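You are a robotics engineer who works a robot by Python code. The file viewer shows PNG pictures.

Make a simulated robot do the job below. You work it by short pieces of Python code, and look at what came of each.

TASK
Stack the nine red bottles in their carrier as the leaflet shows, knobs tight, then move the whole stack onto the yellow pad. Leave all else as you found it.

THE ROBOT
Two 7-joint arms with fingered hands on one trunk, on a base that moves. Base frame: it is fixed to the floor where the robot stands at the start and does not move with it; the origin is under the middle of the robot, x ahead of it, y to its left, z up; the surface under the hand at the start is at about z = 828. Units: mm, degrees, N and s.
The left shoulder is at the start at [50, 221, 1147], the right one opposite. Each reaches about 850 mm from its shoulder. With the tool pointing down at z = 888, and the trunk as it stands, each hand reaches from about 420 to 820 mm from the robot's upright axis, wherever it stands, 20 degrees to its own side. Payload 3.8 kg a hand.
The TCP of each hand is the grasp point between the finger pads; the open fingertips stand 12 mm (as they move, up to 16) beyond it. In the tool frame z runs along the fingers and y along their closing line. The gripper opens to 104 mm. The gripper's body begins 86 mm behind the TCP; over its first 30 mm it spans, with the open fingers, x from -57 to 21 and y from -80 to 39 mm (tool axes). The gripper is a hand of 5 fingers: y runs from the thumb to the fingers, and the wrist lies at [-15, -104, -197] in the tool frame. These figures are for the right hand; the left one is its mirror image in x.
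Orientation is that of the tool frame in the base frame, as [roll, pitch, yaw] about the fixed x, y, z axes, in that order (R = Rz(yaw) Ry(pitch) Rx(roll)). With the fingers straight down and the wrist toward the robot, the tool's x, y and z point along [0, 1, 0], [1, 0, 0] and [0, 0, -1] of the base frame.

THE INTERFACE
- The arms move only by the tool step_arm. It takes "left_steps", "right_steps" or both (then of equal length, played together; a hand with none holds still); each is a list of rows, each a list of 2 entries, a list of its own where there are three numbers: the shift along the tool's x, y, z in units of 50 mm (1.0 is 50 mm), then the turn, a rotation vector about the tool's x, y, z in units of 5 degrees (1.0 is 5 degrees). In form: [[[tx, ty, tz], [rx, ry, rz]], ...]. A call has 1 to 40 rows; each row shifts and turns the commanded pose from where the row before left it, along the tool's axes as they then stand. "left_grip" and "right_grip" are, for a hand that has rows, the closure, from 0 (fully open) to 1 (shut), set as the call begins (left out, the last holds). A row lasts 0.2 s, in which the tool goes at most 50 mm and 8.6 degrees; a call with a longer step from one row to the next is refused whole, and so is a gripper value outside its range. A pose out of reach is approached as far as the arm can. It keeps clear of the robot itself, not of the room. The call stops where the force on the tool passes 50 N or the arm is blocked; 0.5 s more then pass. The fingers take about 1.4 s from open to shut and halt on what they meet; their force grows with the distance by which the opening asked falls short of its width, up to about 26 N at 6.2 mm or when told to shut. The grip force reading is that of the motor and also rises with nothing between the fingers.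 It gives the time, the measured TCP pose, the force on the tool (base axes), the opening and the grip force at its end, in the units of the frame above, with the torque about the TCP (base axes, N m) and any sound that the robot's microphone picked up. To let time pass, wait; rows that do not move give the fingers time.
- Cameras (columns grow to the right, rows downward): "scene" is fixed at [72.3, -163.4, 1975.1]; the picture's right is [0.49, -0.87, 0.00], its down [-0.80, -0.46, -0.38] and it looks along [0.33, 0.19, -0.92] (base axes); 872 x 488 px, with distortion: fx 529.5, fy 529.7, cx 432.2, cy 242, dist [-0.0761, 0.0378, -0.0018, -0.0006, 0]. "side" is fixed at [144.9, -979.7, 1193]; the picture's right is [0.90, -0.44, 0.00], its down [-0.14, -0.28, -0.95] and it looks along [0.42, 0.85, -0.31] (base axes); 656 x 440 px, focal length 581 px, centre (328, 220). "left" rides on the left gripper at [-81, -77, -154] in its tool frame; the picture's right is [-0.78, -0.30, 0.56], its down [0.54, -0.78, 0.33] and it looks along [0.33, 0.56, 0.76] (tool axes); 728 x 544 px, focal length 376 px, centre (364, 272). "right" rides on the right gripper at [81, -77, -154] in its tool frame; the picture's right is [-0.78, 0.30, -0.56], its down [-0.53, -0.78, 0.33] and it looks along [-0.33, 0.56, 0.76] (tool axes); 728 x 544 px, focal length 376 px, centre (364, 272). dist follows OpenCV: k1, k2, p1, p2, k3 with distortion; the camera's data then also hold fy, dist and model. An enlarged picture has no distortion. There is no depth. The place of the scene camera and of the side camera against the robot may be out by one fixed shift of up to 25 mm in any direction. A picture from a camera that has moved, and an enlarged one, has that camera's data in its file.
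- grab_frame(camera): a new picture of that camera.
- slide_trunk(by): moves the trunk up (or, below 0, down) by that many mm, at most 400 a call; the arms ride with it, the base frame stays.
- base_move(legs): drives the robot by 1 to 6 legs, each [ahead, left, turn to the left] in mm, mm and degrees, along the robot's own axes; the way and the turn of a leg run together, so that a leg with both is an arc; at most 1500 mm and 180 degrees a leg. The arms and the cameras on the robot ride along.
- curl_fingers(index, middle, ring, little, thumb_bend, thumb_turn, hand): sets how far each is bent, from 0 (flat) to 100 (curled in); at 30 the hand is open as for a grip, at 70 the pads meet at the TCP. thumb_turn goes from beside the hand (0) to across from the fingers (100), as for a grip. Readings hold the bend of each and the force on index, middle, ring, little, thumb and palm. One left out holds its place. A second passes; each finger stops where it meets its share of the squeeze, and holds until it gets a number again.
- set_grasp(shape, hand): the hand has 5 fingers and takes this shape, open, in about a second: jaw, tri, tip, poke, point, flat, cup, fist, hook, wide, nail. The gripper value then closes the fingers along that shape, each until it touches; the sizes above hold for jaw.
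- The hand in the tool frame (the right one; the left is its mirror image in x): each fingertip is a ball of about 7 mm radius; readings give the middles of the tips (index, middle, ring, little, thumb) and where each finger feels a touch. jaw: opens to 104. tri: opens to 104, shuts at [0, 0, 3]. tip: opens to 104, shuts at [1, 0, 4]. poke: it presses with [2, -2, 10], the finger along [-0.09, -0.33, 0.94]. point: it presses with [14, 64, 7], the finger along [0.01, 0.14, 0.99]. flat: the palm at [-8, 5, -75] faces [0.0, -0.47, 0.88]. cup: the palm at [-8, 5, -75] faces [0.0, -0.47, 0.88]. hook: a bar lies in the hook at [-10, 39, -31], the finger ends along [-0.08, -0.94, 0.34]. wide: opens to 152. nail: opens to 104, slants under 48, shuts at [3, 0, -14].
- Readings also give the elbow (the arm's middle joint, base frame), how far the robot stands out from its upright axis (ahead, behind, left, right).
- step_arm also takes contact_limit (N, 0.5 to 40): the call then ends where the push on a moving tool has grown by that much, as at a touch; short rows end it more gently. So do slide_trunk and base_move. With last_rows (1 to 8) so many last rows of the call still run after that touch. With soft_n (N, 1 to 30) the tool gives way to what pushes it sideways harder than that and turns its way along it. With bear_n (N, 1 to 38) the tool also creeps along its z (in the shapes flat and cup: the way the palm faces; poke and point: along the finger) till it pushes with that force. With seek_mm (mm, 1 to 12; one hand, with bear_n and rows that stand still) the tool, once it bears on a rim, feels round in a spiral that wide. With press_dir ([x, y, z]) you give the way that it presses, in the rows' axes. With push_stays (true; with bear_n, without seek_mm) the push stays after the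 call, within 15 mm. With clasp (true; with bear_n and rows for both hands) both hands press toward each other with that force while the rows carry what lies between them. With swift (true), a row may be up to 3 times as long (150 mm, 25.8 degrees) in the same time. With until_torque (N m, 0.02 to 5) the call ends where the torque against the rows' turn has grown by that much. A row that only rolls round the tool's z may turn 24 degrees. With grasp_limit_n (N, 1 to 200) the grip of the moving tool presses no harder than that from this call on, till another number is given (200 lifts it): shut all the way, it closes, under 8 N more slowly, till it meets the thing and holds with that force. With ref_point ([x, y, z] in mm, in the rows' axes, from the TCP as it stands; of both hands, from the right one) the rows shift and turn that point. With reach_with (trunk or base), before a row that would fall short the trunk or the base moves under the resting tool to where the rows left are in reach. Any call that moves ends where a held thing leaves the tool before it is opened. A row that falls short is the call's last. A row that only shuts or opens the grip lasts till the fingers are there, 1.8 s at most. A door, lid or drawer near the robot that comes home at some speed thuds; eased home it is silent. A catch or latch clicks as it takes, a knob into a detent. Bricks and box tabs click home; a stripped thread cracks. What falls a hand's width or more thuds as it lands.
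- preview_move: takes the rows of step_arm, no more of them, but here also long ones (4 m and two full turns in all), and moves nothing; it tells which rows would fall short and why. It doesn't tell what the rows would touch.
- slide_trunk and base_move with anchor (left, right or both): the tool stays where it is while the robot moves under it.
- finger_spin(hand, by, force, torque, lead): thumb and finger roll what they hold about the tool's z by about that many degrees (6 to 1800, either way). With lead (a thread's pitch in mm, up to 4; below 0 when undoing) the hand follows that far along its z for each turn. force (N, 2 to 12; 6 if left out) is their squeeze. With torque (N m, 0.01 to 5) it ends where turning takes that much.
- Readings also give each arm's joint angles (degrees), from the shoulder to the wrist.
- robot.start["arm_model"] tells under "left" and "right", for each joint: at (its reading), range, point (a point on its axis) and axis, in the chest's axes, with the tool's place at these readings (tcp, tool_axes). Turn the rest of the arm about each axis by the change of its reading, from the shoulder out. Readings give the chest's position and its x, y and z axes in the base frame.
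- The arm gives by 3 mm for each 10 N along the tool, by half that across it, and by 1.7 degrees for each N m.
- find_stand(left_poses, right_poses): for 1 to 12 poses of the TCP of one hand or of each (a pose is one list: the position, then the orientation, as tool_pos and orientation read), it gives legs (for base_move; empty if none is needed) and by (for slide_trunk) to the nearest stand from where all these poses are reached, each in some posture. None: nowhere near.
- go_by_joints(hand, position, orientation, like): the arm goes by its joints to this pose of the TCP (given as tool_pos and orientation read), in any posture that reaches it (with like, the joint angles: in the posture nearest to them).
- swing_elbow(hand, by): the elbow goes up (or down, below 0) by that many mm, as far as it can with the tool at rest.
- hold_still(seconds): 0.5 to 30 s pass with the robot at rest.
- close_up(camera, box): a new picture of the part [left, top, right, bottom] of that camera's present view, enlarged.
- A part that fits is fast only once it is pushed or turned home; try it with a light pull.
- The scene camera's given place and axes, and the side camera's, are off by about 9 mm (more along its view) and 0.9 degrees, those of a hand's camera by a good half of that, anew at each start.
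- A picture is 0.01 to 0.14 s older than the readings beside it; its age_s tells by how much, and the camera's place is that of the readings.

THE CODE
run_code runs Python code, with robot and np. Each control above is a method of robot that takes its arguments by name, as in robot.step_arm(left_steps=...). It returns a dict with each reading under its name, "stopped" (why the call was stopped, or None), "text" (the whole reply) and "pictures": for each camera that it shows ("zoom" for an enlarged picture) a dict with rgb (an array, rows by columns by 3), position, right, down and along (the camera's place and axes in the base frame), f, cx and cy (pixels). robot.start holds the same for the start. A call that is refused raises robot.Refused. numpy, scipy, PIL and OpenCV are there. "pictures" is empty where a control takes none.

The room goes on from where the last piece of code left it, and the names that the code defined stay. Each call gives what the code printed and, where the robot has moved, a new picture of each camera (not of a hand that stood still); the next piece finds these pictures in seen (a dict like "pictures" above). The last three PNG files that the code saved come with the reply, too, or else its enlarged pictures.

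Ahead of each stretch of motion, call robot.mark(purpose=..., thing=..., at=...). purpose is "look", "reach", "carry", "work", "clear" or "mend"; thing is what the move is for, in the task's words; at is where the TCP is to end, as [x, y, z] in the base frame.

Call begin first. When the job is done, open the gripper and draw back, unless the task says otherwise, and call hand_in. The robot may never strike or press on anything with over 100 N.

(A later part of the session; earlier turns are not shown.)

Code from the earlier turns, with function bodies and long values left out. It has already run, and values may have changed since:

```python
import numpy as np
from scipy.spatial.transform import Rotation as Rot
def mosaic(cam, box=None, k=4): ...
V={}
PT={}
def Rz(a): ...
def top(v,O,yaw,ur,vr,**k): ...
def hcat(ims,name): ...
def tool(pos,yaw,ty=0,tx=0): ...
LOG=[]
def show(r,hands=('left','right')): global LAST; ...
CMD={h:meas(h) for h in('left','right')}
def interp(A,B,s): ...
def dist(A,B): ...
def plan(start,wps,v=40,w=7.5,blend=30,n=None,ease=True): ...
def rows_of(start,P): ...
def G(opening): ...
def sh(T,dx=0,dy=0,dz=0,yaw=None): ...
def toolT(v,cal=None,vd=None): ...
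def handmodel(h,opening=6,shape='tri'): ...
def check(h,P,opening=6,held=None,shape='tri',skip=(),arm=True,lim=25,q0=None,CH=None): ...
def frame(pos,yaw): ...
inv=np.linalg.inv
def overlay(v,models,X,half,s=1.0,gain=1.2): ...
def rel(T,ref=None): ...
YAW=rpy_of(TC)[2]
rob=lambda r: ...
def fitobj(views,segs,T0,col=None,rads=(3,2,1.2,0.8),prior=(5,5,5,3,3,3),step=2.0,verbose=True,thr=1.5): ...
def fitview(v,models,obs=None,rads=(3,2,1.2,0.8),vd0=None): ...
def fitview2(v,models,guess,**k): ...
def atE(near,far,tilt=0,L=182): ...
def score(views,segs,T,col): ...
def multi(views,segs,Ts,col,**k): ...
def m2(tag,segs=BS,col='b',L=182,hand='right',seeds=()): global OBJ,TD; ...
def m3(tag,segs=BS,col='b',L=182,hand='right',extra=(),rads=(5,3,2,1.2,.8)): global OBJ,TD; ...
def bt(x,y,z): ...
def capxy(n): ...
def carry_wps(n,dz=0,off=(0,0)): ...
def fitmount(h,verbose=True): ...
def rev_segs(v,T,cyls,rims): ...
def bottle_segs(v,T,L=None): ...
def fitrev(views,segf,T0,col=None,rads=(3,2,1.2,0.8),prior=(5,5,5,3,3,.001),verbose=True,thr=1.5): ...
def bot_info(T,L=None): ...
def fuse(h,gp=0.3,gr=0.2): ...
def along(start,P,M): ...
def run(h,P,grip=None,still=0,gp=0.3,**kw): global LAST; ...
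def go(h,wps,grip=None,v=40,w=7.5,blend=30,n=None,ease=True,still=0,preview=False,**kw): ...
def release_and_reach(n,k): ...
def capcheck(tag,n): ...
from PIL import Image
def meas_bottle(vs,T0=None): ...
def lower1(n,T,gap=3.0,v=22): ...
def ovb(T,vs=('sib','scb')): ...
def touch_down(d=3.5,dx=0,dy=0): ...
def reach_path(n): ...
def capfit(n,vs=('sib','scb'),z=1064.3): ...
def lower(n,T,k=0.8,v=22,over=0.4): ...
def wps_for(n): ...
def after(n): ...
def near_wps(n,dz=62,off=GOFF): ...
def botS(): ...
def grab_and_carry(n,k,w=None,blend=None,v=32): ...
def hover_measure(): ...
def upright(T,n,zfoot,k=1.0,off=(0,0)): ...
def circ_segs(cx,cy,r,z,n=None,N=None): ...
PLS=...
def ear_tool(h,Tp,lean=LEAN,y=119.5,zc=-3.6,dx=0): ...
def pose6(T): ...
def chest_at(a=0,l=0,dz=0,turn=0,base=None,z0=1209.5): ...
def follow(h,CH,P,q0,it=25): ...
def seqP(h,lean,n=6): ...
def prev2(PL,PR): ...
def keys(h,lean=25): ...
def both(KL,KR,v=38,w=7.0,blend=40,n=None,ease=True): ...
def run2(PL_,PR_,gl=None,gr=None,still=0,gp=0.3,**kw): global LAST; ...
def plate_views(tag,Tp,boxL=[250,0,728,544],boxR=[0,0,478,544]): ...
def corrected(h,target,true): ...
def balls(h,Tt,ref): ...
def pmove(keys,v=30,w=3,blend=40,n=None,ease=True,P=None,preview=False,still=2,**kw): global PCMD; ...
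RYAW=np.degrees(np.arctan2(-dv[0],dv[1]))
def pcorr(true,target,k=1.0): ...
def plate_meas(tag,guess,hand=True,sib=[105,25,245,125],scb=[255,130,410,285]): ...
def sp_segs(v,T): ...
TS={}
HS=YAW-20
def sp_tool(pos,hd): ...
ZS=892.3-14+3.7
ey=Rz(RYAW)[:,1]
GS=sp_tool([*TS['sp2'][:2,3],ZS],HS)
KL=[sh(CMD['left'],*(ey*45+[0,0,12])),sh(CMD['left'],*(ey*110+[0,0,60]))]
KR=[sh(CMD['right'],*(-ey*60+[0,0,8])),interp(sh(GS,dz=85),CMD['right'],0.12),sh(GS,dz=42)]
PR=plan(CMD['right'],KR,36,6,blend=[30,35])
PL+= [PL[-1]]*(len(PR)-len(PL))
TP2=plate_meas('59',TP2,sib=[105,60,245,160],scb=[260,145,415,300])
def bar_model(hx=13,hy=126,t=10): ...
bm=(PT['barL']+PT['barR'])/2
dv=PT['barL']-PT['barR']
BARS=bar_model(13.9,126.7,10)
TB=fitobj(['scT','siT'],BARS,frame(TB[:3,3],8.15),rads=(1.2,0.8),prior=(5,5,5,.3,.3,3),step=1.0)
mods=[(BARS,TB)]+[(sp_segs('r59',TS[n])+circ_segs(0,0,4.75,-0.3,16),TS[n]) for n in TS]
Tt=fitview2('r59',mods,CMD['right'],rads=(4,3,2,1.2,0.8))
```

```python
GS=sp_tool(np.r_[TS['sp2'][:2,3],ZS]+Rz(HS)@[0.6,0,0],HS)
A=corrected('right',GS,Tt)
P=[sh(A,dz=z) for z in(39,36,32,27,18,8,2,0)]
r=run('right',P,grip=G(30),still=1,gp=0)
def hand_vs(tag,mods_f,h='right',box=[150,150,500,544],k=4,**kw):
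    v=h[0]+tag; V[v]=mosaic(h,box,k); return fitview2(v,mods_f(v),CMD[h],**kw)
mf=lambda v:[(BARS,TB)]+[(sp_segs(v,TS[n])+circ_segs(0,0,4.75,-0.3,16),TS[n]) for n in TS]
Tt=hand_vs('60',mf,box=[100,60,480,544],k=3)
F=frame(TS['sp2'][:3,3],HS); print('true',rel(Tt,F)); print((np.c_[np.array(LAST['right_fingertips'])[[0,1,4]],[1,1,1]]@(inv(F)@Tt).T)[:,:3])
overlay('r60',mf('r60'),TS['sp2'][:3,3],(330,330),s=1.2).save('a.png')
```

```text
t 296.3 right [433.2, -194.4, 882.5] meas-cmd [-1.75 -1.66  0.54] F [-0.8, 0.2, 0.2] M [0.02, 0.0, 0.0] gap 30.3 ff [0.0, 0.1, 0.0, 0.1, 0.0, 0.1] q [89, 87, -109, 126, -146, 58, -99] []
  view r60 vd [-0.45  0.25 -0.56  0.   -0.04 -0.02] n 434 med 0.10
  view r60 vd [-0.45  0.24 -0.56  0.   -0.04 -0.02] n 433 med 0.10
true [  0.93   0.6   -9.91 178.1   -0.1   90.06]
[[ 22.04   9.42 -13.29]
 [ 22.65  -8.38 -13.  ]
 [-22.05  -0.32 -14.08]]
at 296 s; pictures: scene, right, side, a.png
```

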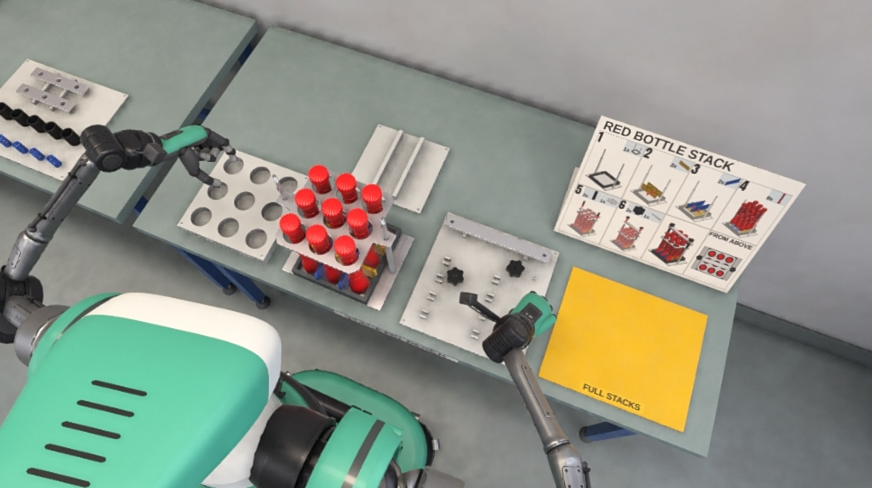

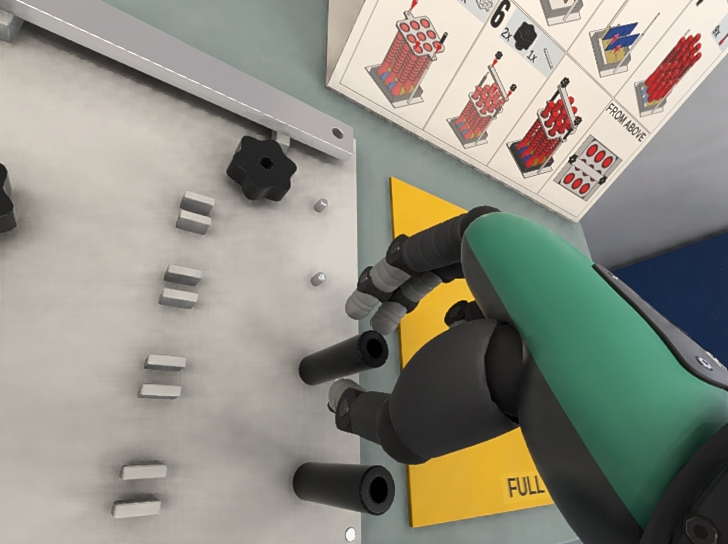

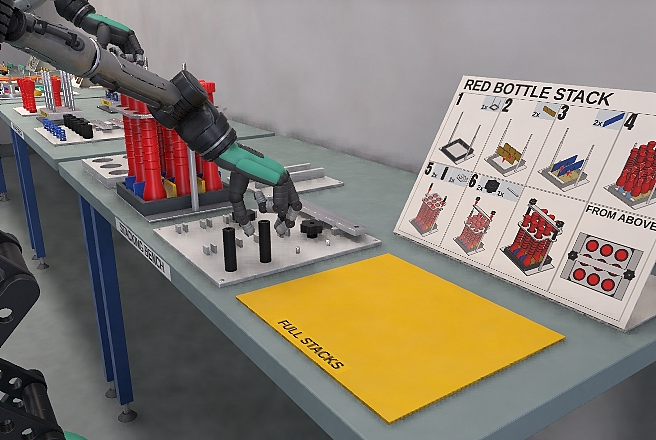

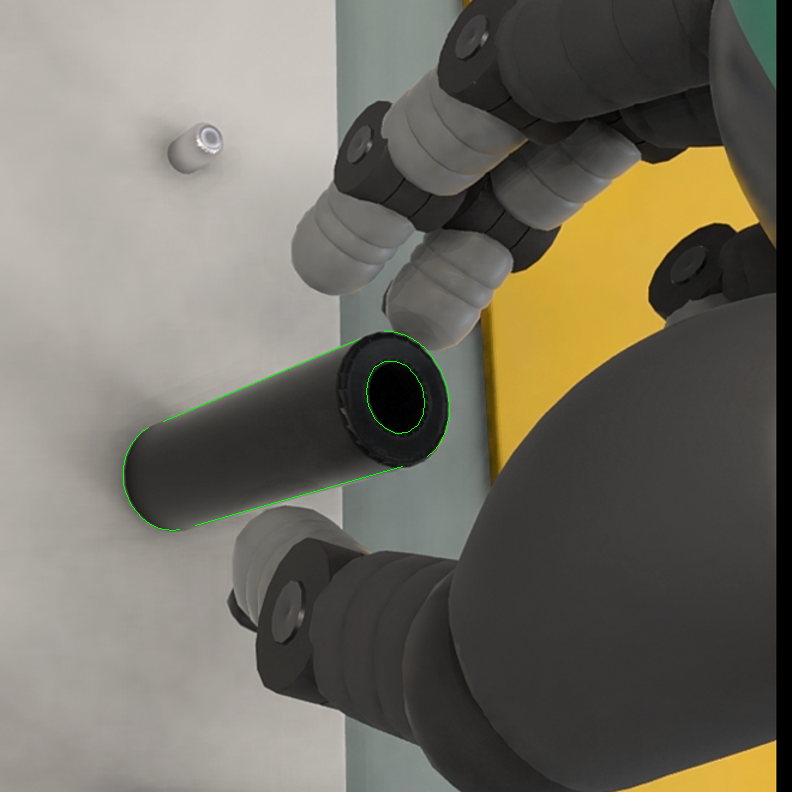

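```python
V['scT2']=mosaic('scene',[395,205,560,370],6); V['siT2']=mosaic('side',[150,185,385,290],6); V['r60b']=mosaic('right',[180,100,360,240],6)
hcat([Image.fromarray(V['scT']['rgb']).resize((800,800)),Image.fromarray(V['scT2']['rgb']).resize((800,800))],'a.png')
Image.fromarray(V['siT2']['rgb']).save('b.png'); Image.fromarray(V['r60b']['rgb']).save('c.png')
print(LOG[-1]['text'])
T_=fitobj(['scT2','siT2'],BARS,TB,rads=(2,1.2,0.8),prior=(5,5,5,.3,.3,3),step=1.0); print('bar',rel(T_,TB))
TP2=plate_meas('60',TP2,sib=[105,60,245,160],scb=[260,145,415,300])
```

```text
clock: 296.3
left_tool_pos: [343.5, 446.5, 1076.5]
left_orientation: [178.8, 25.1, 97.2]
left_ft_force: [-0.2, 0.1, -0.6]
left_torque: [0.02, 0.0, -0.03]
left_finger_gap: 42.8
left_finger_force: 0.0
left_shape: tip
left_bend: [52.0, 93.0, 95.0, 96.0, 53.0, 100.0]
left_finger forces: [0.1, 0.0, 0.0, 0.0, 0.0, 0.1]
left_fingertips: [[-0.2, 29.6, 4.9], [8.8, -4.3, -47.7], [24.6, -6.9, -56.1], [36.4, -7.9, -62.7], [-0.3, -30.1, 3.5]]
left_joint angles: [-7.6, 68.2, 29.9, 126.2, 83.1, -71.0, 35.0]
left_elbow: [-69.9, 597.0, 1109.3]
right_tool_pos: [433.2, -194.4, 882.5]
right_orientation: [178.1, -0.1, 77.2]
right_ft_force: [-0.8, 0.2, 0.2]
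right_torque: [0.02, 0.0, 0.0]
right_finger_gap: 30.3
right_finger_force: 0.1
right_shape: tri
right_bend: [58.0, 58.0, 95.0, 96.0, 58.0, 100.0]
right_finger forces: [0.0, 0.1, 0.0, 0.1, 0.0, 0.1]
right_fingertips: [[8.8, 21.0, 4.1], [-9.0, 21.6, 3.8], [-24.9, -7.3, -56.5], [-36.7, -8.1, -61.9], [-0.9, -23.1, 3.4]]
right_joint angles: [88.8, 86.6, -108.6, 125.9, -146.3, 57.6, -99.1]
right_elbow: [102.1, -401.1, 1192.0]
right joints allow a turn about the tool's z of: [310.0, -40.0]
trunk travel left (down, up): [-283.0, 174.0]
robot x, y, heading: [-42.7, 98.4, 7.4]
stands out: [489.0, 350.0, 571.0, 578.0]
chest position: [-47.9, 97.5, 1210.2]
chest axes: [[0.9885, 0.1275, -0.0818], [-0.1279, 0.9918, 0.0], [0.0811, 0.0104, 0.9967]]
  fit ['scT2 n=842 med=0.12', 'siT2 n=716 med=0.04'] d [-0.12  0.19  0.05 -0.02  0.25 -0.01]
bar [-0.09  0.2   0.04  0.01  0.25 -0.01]
  fit ['sc60 n=1137 med=0.13', 'si60 n=713 med=0.20'] d [ 0.01  0.03 -0.04  0.05  0.03  0.01]
plate vs seat [-0.78  0.44  0.18  0.06 -0.06 -0.04] cmd [-0.78 -0.97 -0.12  0.1  -0.43  0.37]
  hole-rod rodL [-0.7   0.37  0.31]
  hole-rod rodR [-0.87  0.51  0.06]
at 296 s; pictures: a.png, b.png, c.png
```

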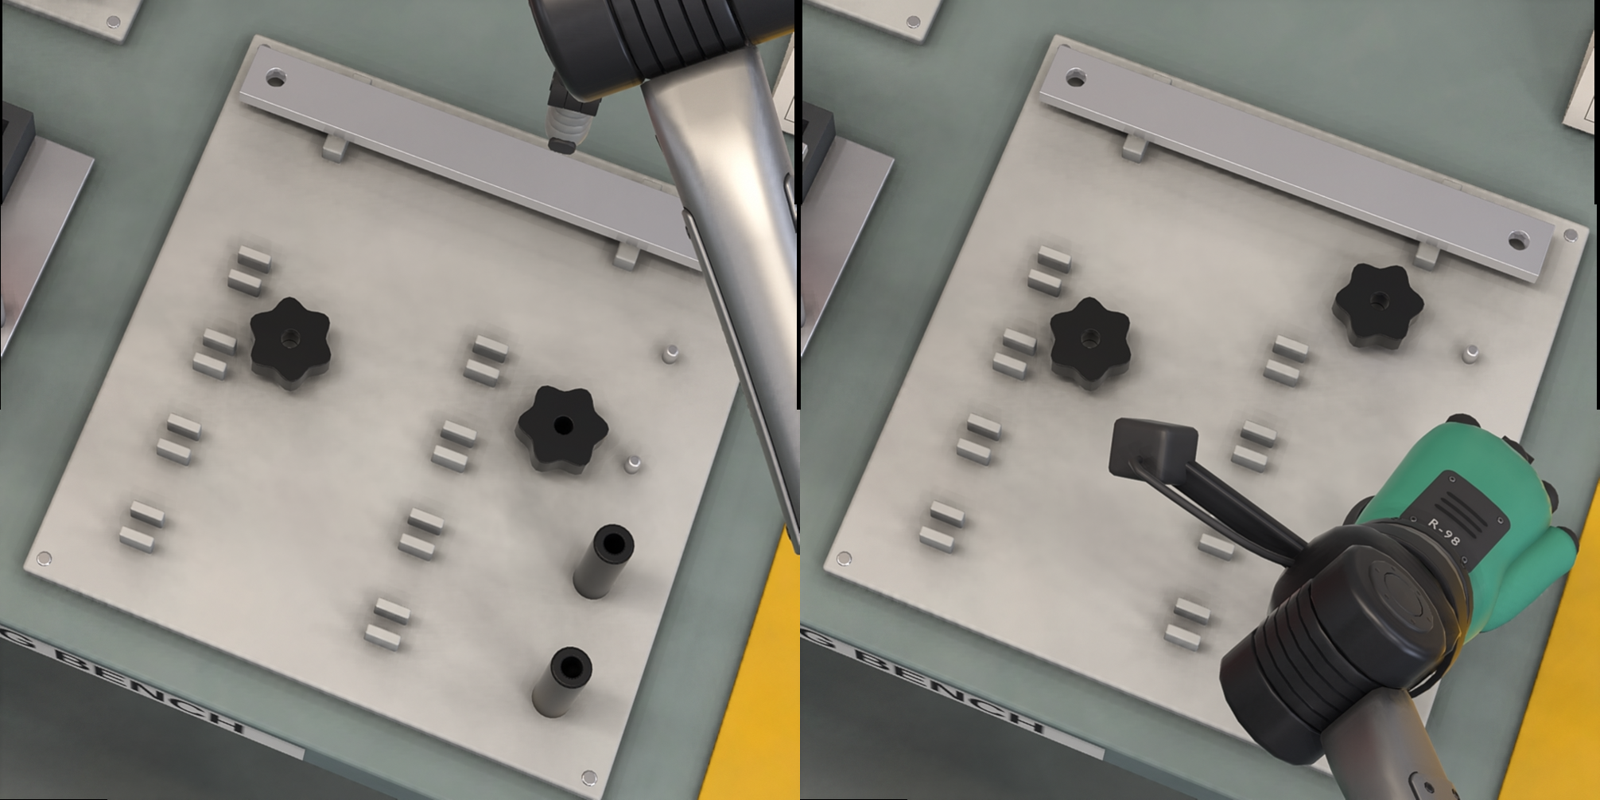

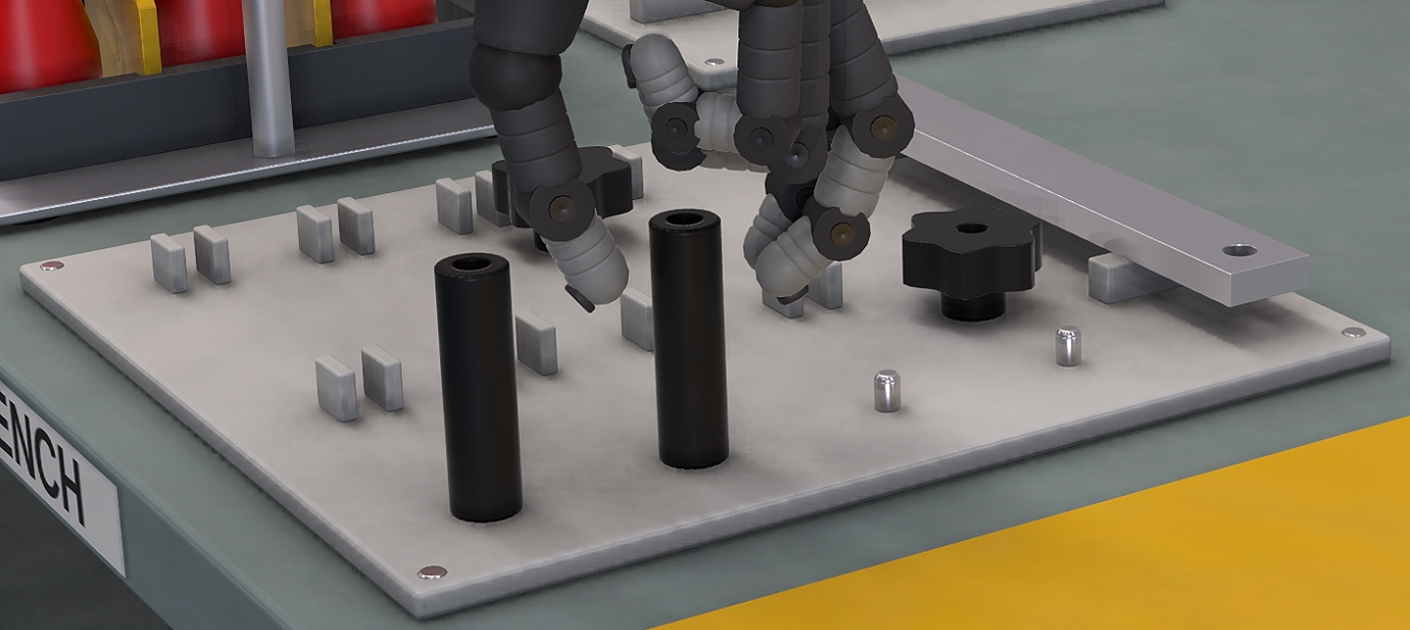

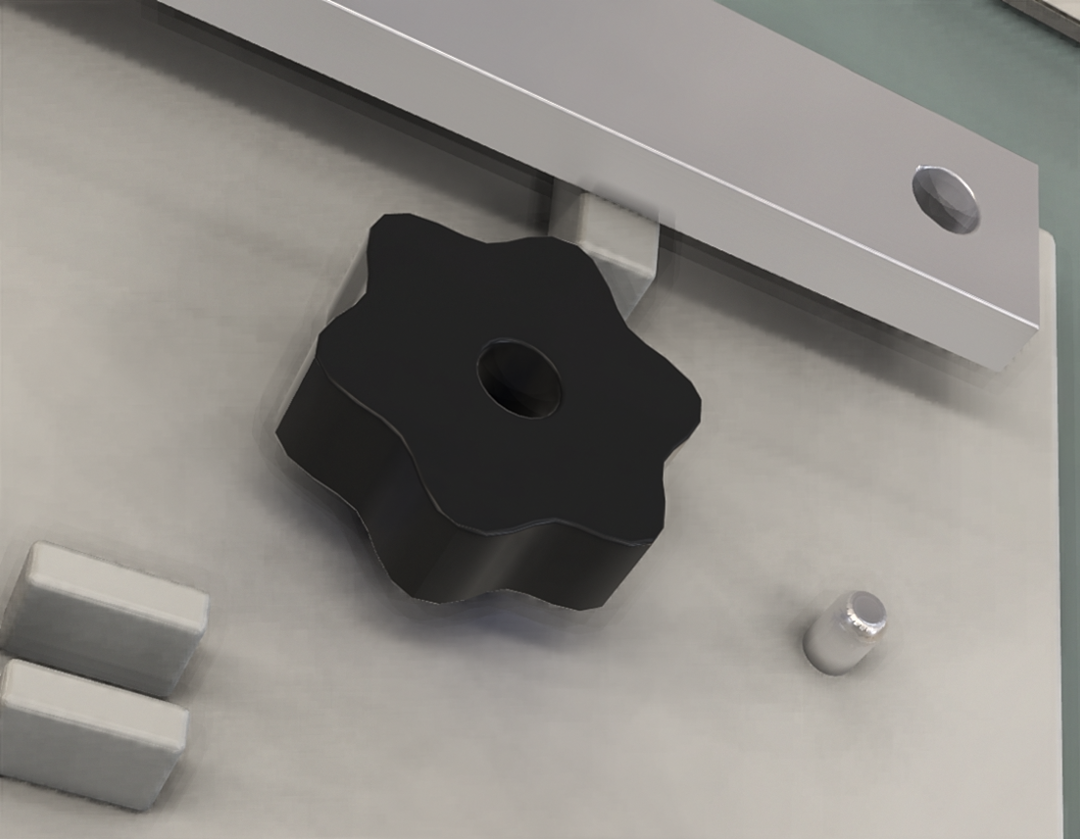

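```python
def hand_pts(h,T,opening,shape):
    S=handmodel(h,opening,shape); v=np.concatenate(list(S.values())); return np.c_[v[:,:3]@T[:3,:3].T+T[:3,3],v[:,3]]
def hh_clear(P,op=20,shape='tri',opL=44,shapeL='tip'):
    A=hand_pts('left',CMD['left'],opL,shapeL); best=999
    for T in P:
        B=hand_pts('right',T,op,shape); best=min(best,(np.linalg.norm(A[:,None,:3]-B[None,:,:3],axis=2)-A[:,None,3]-B[None,:,3]).min())
    return round(best)
spS=[[0,0,z,9] for z in(-5,10,25,45)]
def sp_path(rod,hd,S=None):
    S=CMD['right'] if S is None else S
    H=sp_tool(np.r_[PT[rod][:2],1106.3+9+54.1]+Rz(hd)@[0.6,0,0],hd)
    M=interp(S,H,0.12); M[2,3]=S[2,3]+0.55*(H[2,3]+20-S[2,3])
    mid=sp_tool(np.r_[PT['rodR'][:2]+Rz(YAW)[:2,:2]@[10,-50],H[2,3]+22],0.5*(hd+HS))
    K=[sh(S,dz=45),mid]+([sh(H,dz=22)] if rod=='rodL' else [])+[H]
    return K,H
K,H=sp_path('rodL',YAW+35)
P=go('right',K,v=38,blend=[25,90,15],preview=True)
for T_ in P: print(np.round(rel(T_)[:3]),end=' ')
check('right',[CMD['right']]+P+[sh(H,dz=-50),sh(H,dz=-99)],18,held=spS,lim=25,skip=('rodL',)); print(hh_clear(P+[sh(H,dz=-50),sh(H,dz=-99)]))
print(robot.preview_move(right_steps=rows_of(CMD['right'],P+[sh(H,dz=-99)]))['text'].split('\n')[0])
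```

```text
20 every row is in reach
[  -5. -419.   44.] [  -4. -413.   75.] [  -3. -390.  104.] [  -1. -363.  131.] [   0. -337.  158.] [   2. -311.  186.] [   3. -285.  213.] [   5. -258.  240.] [   6. -232.  267.] [   8. -205.  293.] [   9. -173.  314.] [   9. -139.  328.] [   8. -102.  336.] [  7. -64. 338.] [  6. -26. 338.] [  5.  11. 338.] [  3.  49. 338.] [  2.  87. 338.] [  1. 113. 329.] [  1. 113. 316.]   check right rows 23 joint margin 10 q_end [ 112.    5.  -97.   94. -107.   62. -117.] [((20.7, 22.0), ('thumb', 'cML'))]
32
every row is in reach
at 296 s; pictures: scene, side
```

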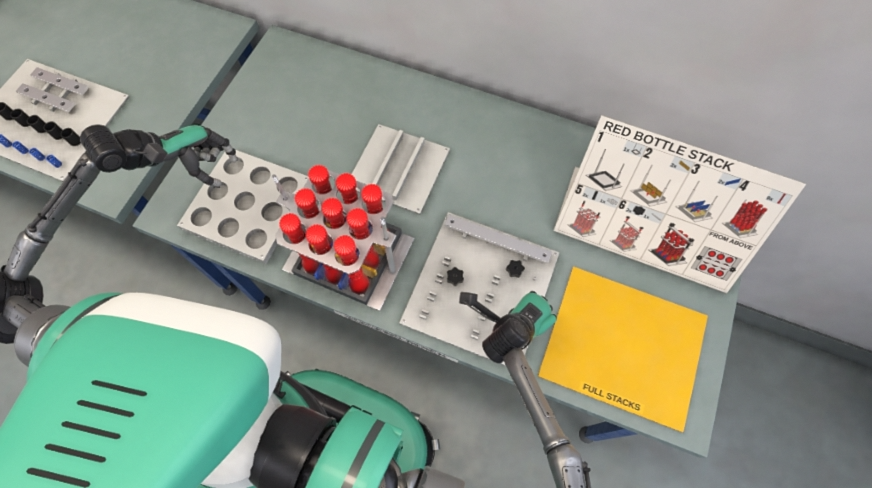

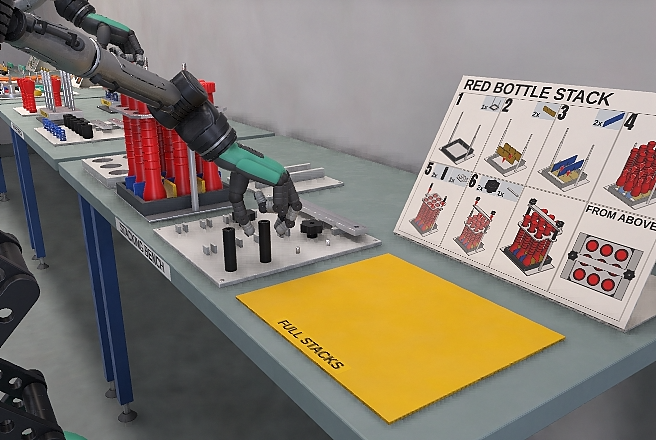

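```python
go('right',[],grip=1,still=5,grasp_limit_n=9)
print(LAST['right_fingertips'],LAST['right_touch'])
V['r61']=mosaic('right',[260,280,440,440],5); V['si61']=mosaic('side',[215,195,324,280],6)
V['r61']['vd']=V['r60']['vd'].copy(); V['r61']['vd'][:3]+=np.array(V['r60']['position'])-V['r61']['position']
sf=lambda v,T: sp_segs(v,T)+(circ_segs(0,0,4.75,-0.3,16) if v[0] in 'rl' else [])
T=fitrev(['r61','si61'],sf,TS['sp2'],None,rads=(2,1.2,0.8),prior=(5,5,1,4,4,.001))
INH=inv(toolT('r61'))@T; print('moved',rel(T,TS['sp2']),'in hand top',INH[:3,3],'bottom',(INH@[0,0,-64,1])[:3])
hcat([overlay('r61',[(sf('r61',T),T)],(T@[0,0,-20,1])[:3],(330,330),s=1.0),overlay('si61',[(sf('si61',T),T)],(T@[0,0,-20,1])[:3],(200,200),s=1.65)],'a.png')
```

```text
t 298.3 right [433.2, -194.4, 882.6] meas-cmd [-1.75 -1.66  0.64] F [0.1, -0.7, 0.0] M [-0.01, 0.0, -0.03] gap 8.0 ff [6.0, 6.1, 0.1, 0.0, 9.0, 0.1] q [89, 87, -109, 126, -146, 58, -99] []
[[8.6, 8.0, 4.2], [-7.6, 10.0, 3.3], [-25.1, -6.5, -62.8], [-35.8, -8.1, -68.4], [0.6, -13.9, 2.8]] [[4.9, 5.1, 4.2], [-5.4, 7.8, 4.2], None, None, [0.1, -8.7, 3.4]]
  fit ['r61 n=117 med=0.09', 'si61 n=110 med=0.10'] d [-0.2  -0.23  0.68 -0.53 -0.11  0.  ]
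moved [-0.23 -0.2   0.68 -0.54 -0.04  0.  ] in hand top [ -0.79  -0.74 -10.58] bottom [-1.35 -2.64 53.39]
at 298 s; pictures: scene, right, side, a.png
```

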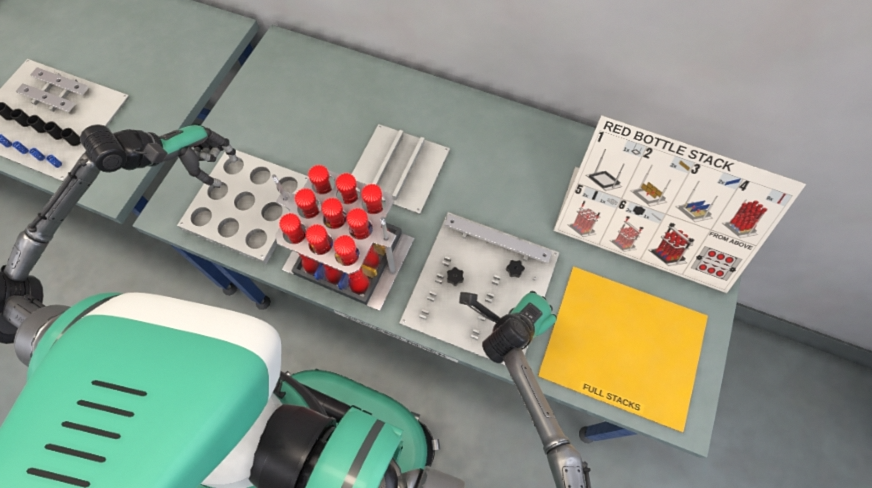

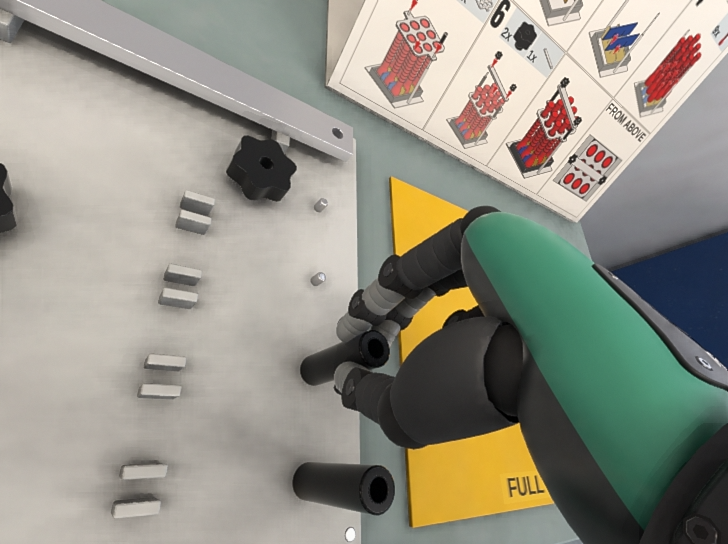

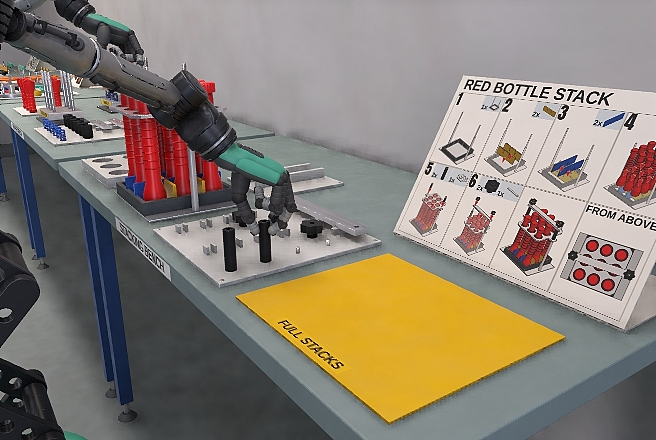

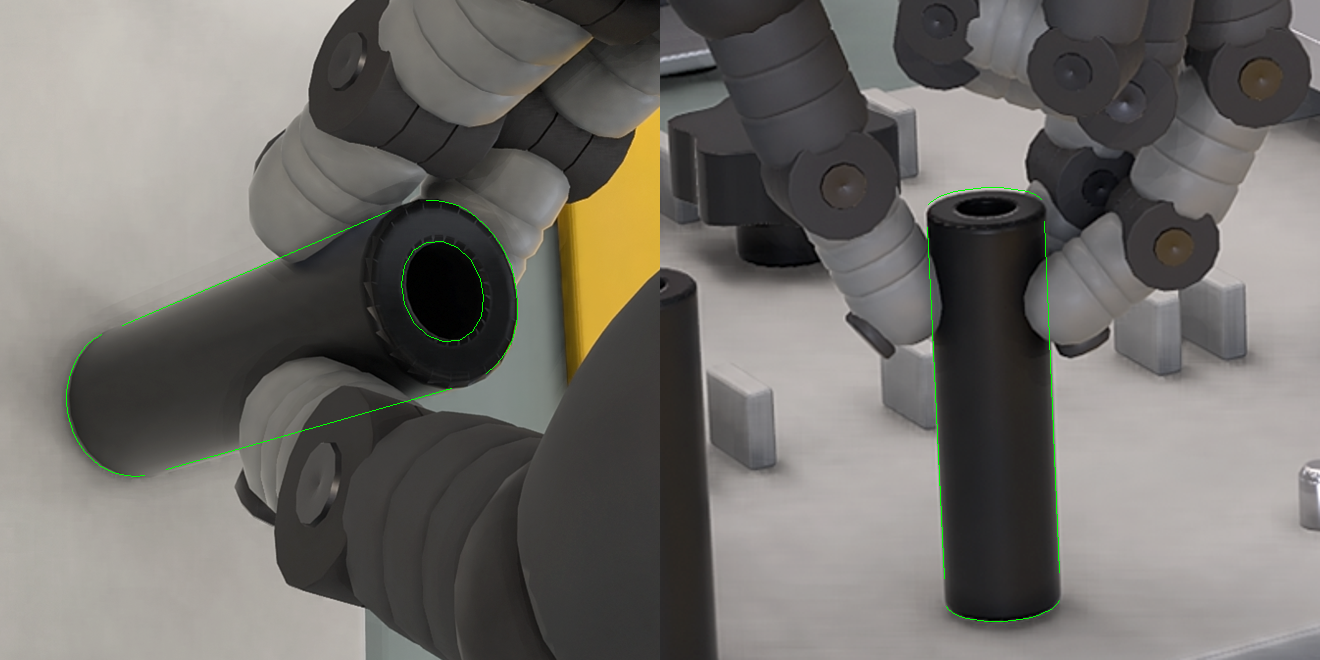

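```python
def place_tool(INH,pos,hd):
    """tool pose with the held turned part upright, its frame origin at pos, heading about hd"""
    T=sp_tool([0,0,0],hd); a=T[:3,:3]@INH[:3,2]; R=Rot.from_rotvec(np.cross(a,[0,0,1])).as_matrix(); T[:3,:3]=R@T[:3,:3]
    T[:3,3]=np.array(pos)-T[:3,:3]@INH[:3,3]; return T
K,H=sp_path('rodL',YAW+35)
H=place_tool(INH,np.r_[PT['rodL'][:2],1106.3+8+64],YAW+35); K[-1]=H; K[-2]=sh(H,dz=23)
robot.mark(purpose="carry",thing="first spacer",at=list(sh(H,dz=-98)[:3,3]))
S=CMD['right'].copy(); P=[sh(S,dz=5),sh(S,dz=17)]; P+=plan(P[-1],K,38,blend=[25,90,15])[1:]
print(max(dist(a,b)[0] for a,b in zip(P[:-1],P[1:])))
r=run('right',P,still=3)
def rod_segs(v,T,z1=-60): return rev_segs(v,T,[(4.0,-21,z1)],[])+rev_segs(v,T,[(3.85,-2,-19)],[])
def rodT(n): return frame(PT[n],YAW)
V['r62']=mosaic('right',[200,240,440,480],4); V['si62']=mosaic('side',[110,10,219,95],6); V['sc62']=mosaic('scene',[215,125,360,225],6); V['l62']=mosaic('left',[480,0,728,330],4)
hcat([Image.fromarray(V[v]['rgb']).resize((int(700*V[v]['rgb'].shape[1]/V[v]['rgb'].shape[0]),700)) for v in('r62','l62')],'a.png')
hcat([Image.fromarray(V[v]['rgb']) for v in('si62','sc62')],'b.png')
```

```text
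44.522833349761555
 t 303.4 right [372.4, 336.2, 1168.7] meas-cmd [-0.91 -0.23  0.94] F [-0.4, 0.3, 0.0] M [-0.01, 0.0, -0.01] gap 8.1 ff [5.7, 5.8, 0.0, 0.0, 8.4, 0.0] q [116, 5, -86, 89, -99, 71, -126] []
at 303 s; pictures: scene, right, side, a.png, b.png
```

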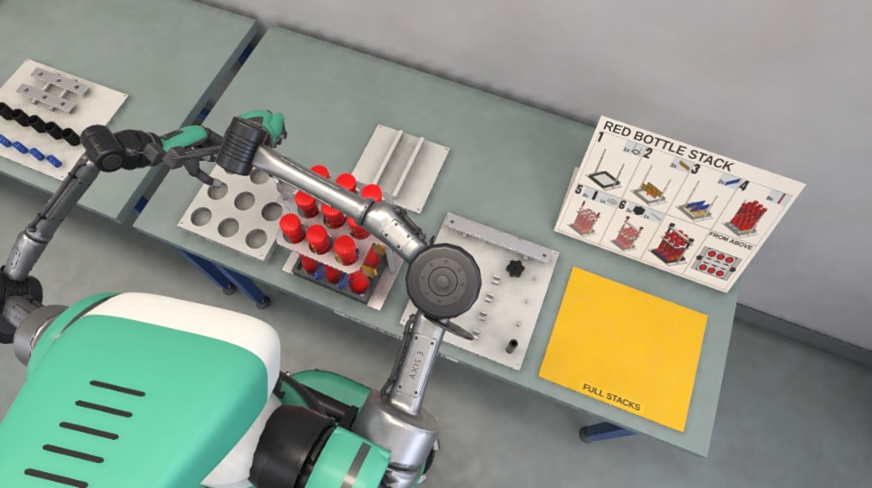

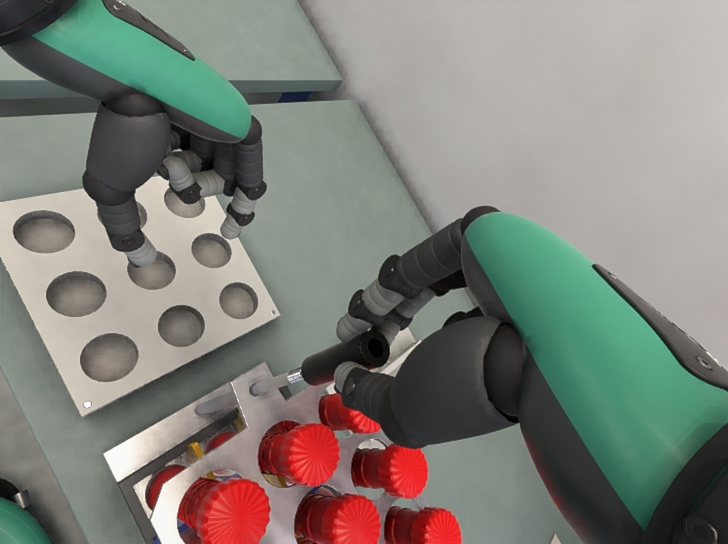

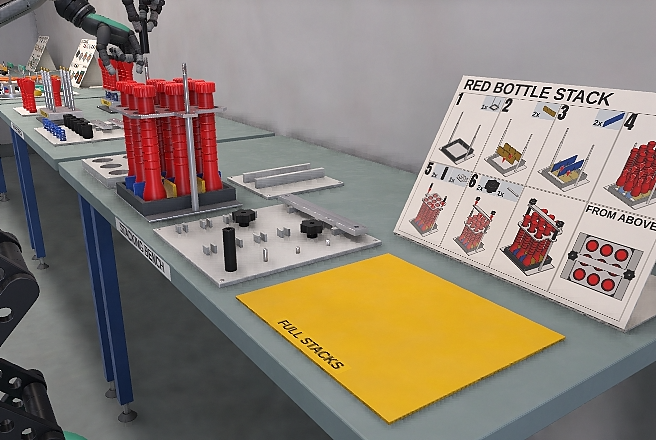

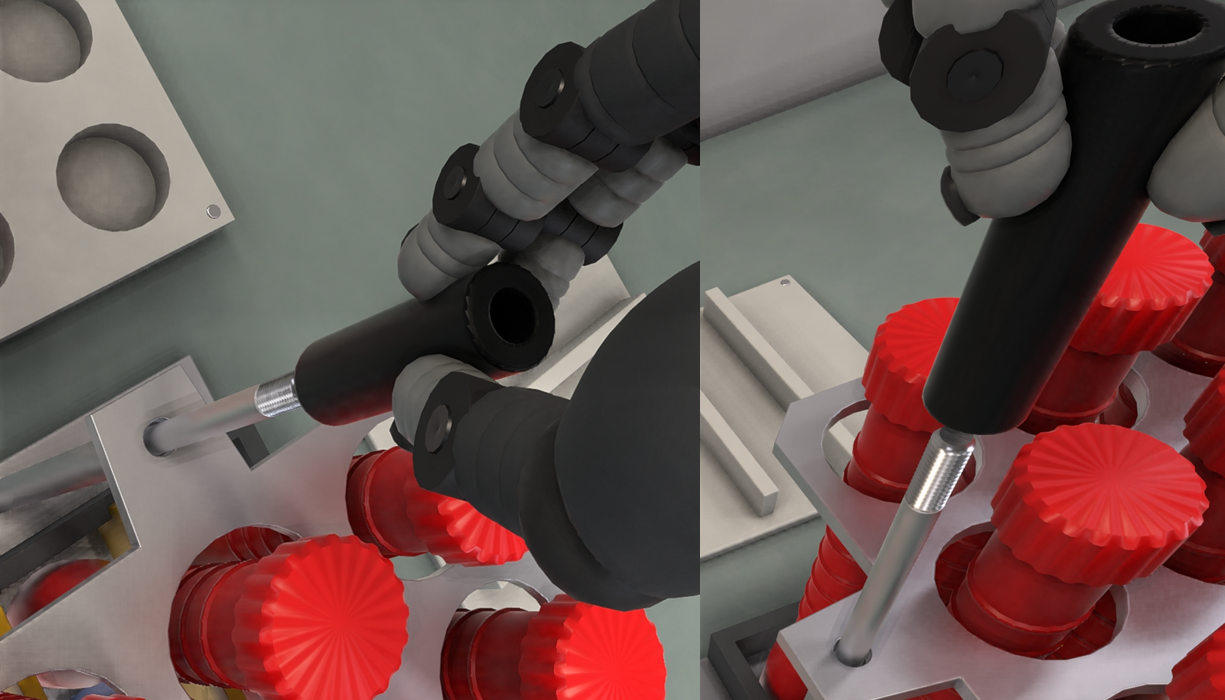

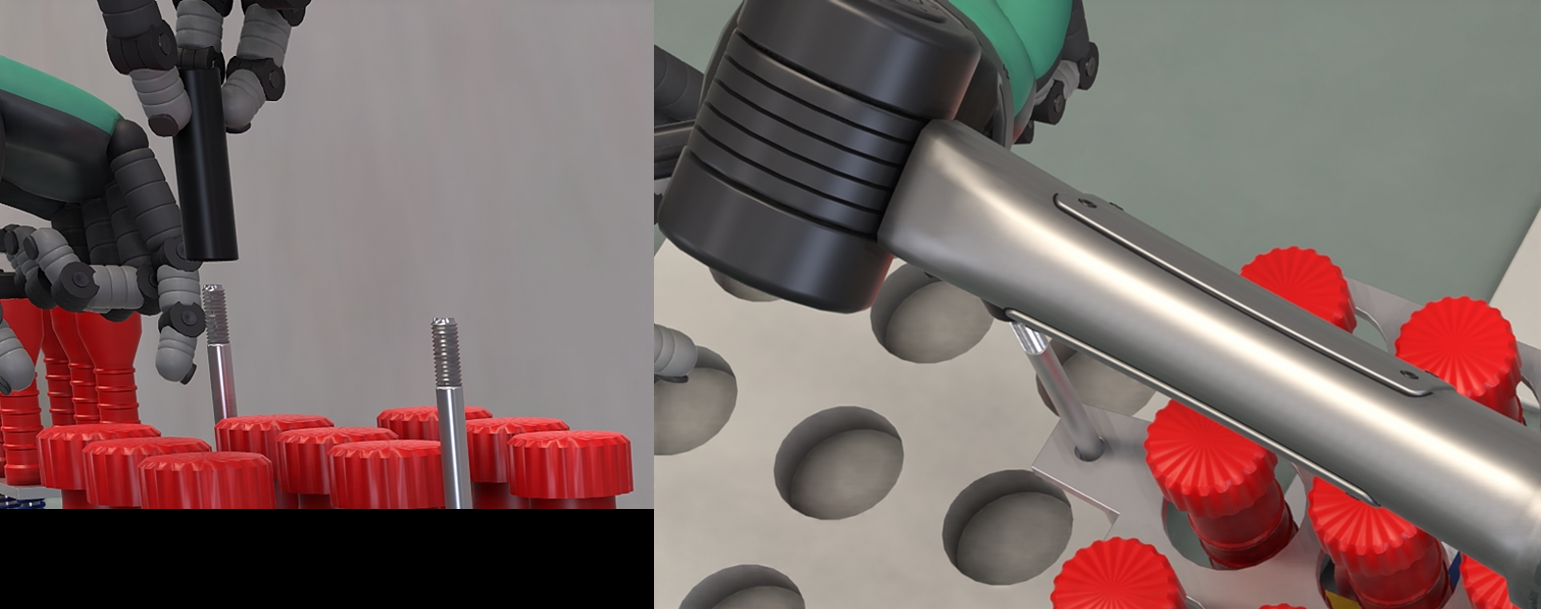

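```python
TPL=TP2.copy()
def rod_segs(v,T): return rev_segs(v,T,[(4.0,-22,-60),(3.8,-2,-19)],[])
def reg(v,h,rod,extra=()):
    V[v].pop('vd',None)
    return fitview2(v,[(PLS,TPL),(rod_segs(v,rodT(rod))*4,rodT(rod))]+list(extra),CMD[h])
LS=63.6
def sp_segs(v,T): return rev_segs(v,T,[(8.75,-3,-60)],[(8.6,0,'far'),(8.7,-LS,'near')])
sf=lambda v,T: sp_segs(v,T)+(circ_segs(0,0,4.75,-0.3,16) if v[0] in 'rl' else [])
def sp_meas(vs,rod,guess,name='a.png',segf=None,L=None):
    segf=segf or sf; L=L or LS
    Tr=fitrev(vs,rod_segs,rodT(rod),None,rads=(1.2,0.8),prior=(2,2,.001,.001,.001,.001),verbose=False)
    T=fitrev(vs,segf,guess,None,rads=(3,2,1.2,0.8),prior=(5,5,5,4,4,.001))
    F=frame(Tr[:3,3],YAW); tp=(inv(F)@T[:,3])[:3]; bt_=(inv(F)@T@[0,0,-L,1])[:3]
    print('rod d',Tr[:3,3]-PT[rod],'top',tp,'bottom',bt_)
    hcat([overlay(v,[(segf(v,T),T),(rod_segs(v,Tr),Tr)],Tr[:3,3]+[0,0,20],(250,250) if v[0] in 'rl' else (125,200),s=1.2 if v[0] in 'rl' else 1.5) for v in vs],name)
    return T,Tr
Tt=reg('r62','right','rodL'); reg('l62','left','rodL')
T,Tr=sp_meas(['r62','l62','si62'],'rodL',Tt@INH)
I2=inv(Tt)@T; print('in hand',I2[:3,3],(I2@[0,0,-64,1])[:3])
```

```text
view r62 vd [ 0.69  0.12  0.14  0.08 -0.04 -0.01] n 501 med 0.09
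  view r62 vd [ 0.71  0.2   0.1   0.07 -0.04 -0.01] n 502 med 0.10
  view l62 vd [ 0.84 -1.5  -0.55 -0.11  0.08 -0.05] n 569 med 0.10
  view l62 vd [ 0.86 -1.48 -0.54 -0.11  0.08 -0.06] n 571 med 0.10
  fit ['r62 n=113 med=0.25', 'l62 n=95 med=0.12', 'si62 n=103 med=0.22'] d [ 0.53  0.13 -1.12 -0.2   0.18 -0.  ]
rod d [-0.32  0.15 -0.  ] top [ 0.34 -0.97 71.85] bottom [ 0.26 -1.07  8.25]
in hand [-1.06 -0.29 -9.44] [-1.66 -2.49 54.52]
at 303 s; pictures: a.png
```

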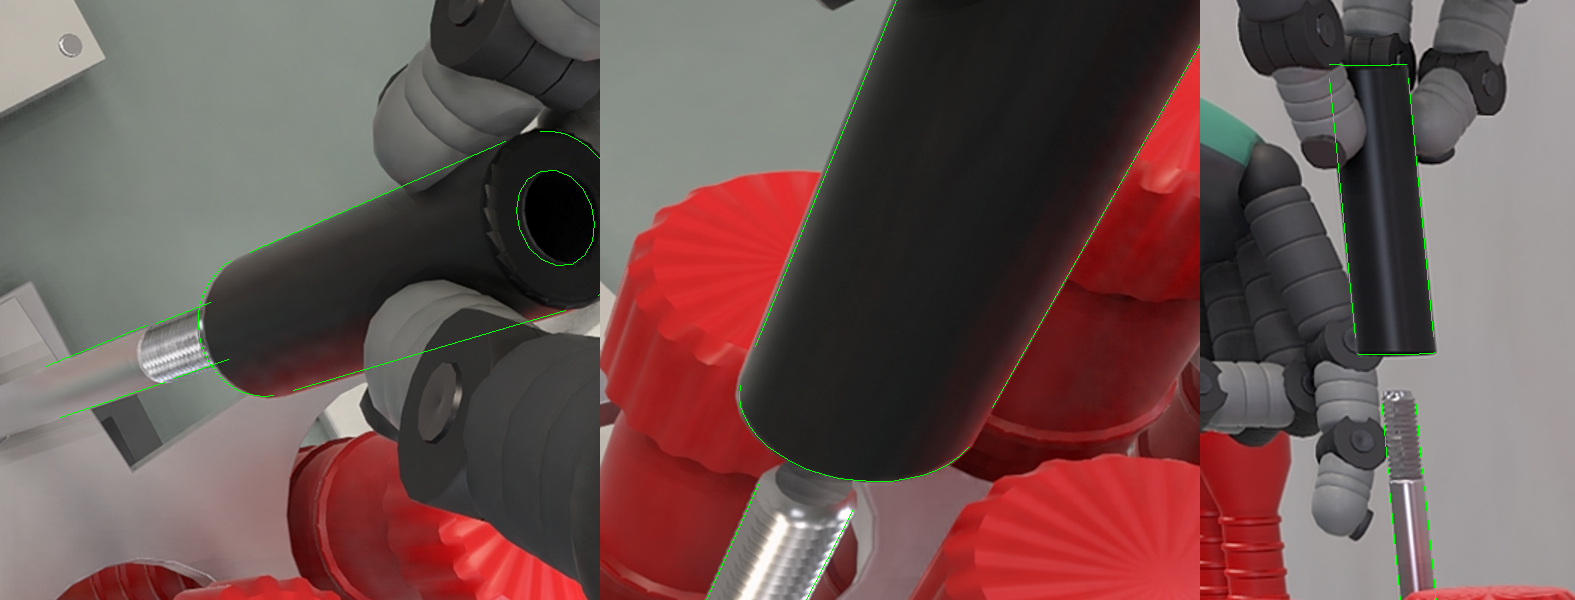

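```python
def slide_on(T,Tr,depth,L=None,lim=3,k=1.0):
    L=L or LS
    b=(T@[0,0,-L,1])[:3]; d=(Tr[:3,3]-b)*k; h=b[2]-Tr[2,3]; A=sh(CMD['right'],d[0],d[1],0)
    zs=[max(h-4,h*0.4),h-1.5,h+1,h+4]+list(np.arange(h+9,h+depth-2,5.0))+[h+depth-1,h+depth+0.6]
    return run('right',[sh(A,dz=-z) for z in zs],still=2,gp=0,contact_limit=lim)
r=slide_on(T,Tr,1106.3-1016.2)
print(r['stopped'],r['right_mean force'])
V['l63']=mosaic('left',[480,100,728,400],4); V['si63']=mosaic('side',[110,30,219,130],6)
hcat([Image.fromarray(V[v]['rgb']).resize((int(700*V[v]['rgb'].shape[1]/V[v]['rgb'].shape[0]),700)) for v in('l63','si63')],'a.png')
```

```text
t 308.4 right [371.4, 337.1, 1070.0] meas-cmd [-1.12 -0.24  0.91] F [2.3, -1.0, 0.8] M [-0.03, -0.03, -0.03] gap 8.0 ff [5.7, 6.7, 0.0, 0.0, 8.3, 0.0] q [109, 6, -94, 95, -110, 64, -118] []
None [1.23, -1.13, 1.24]
at 308 s; pictures: scene, right, side, a.png
```

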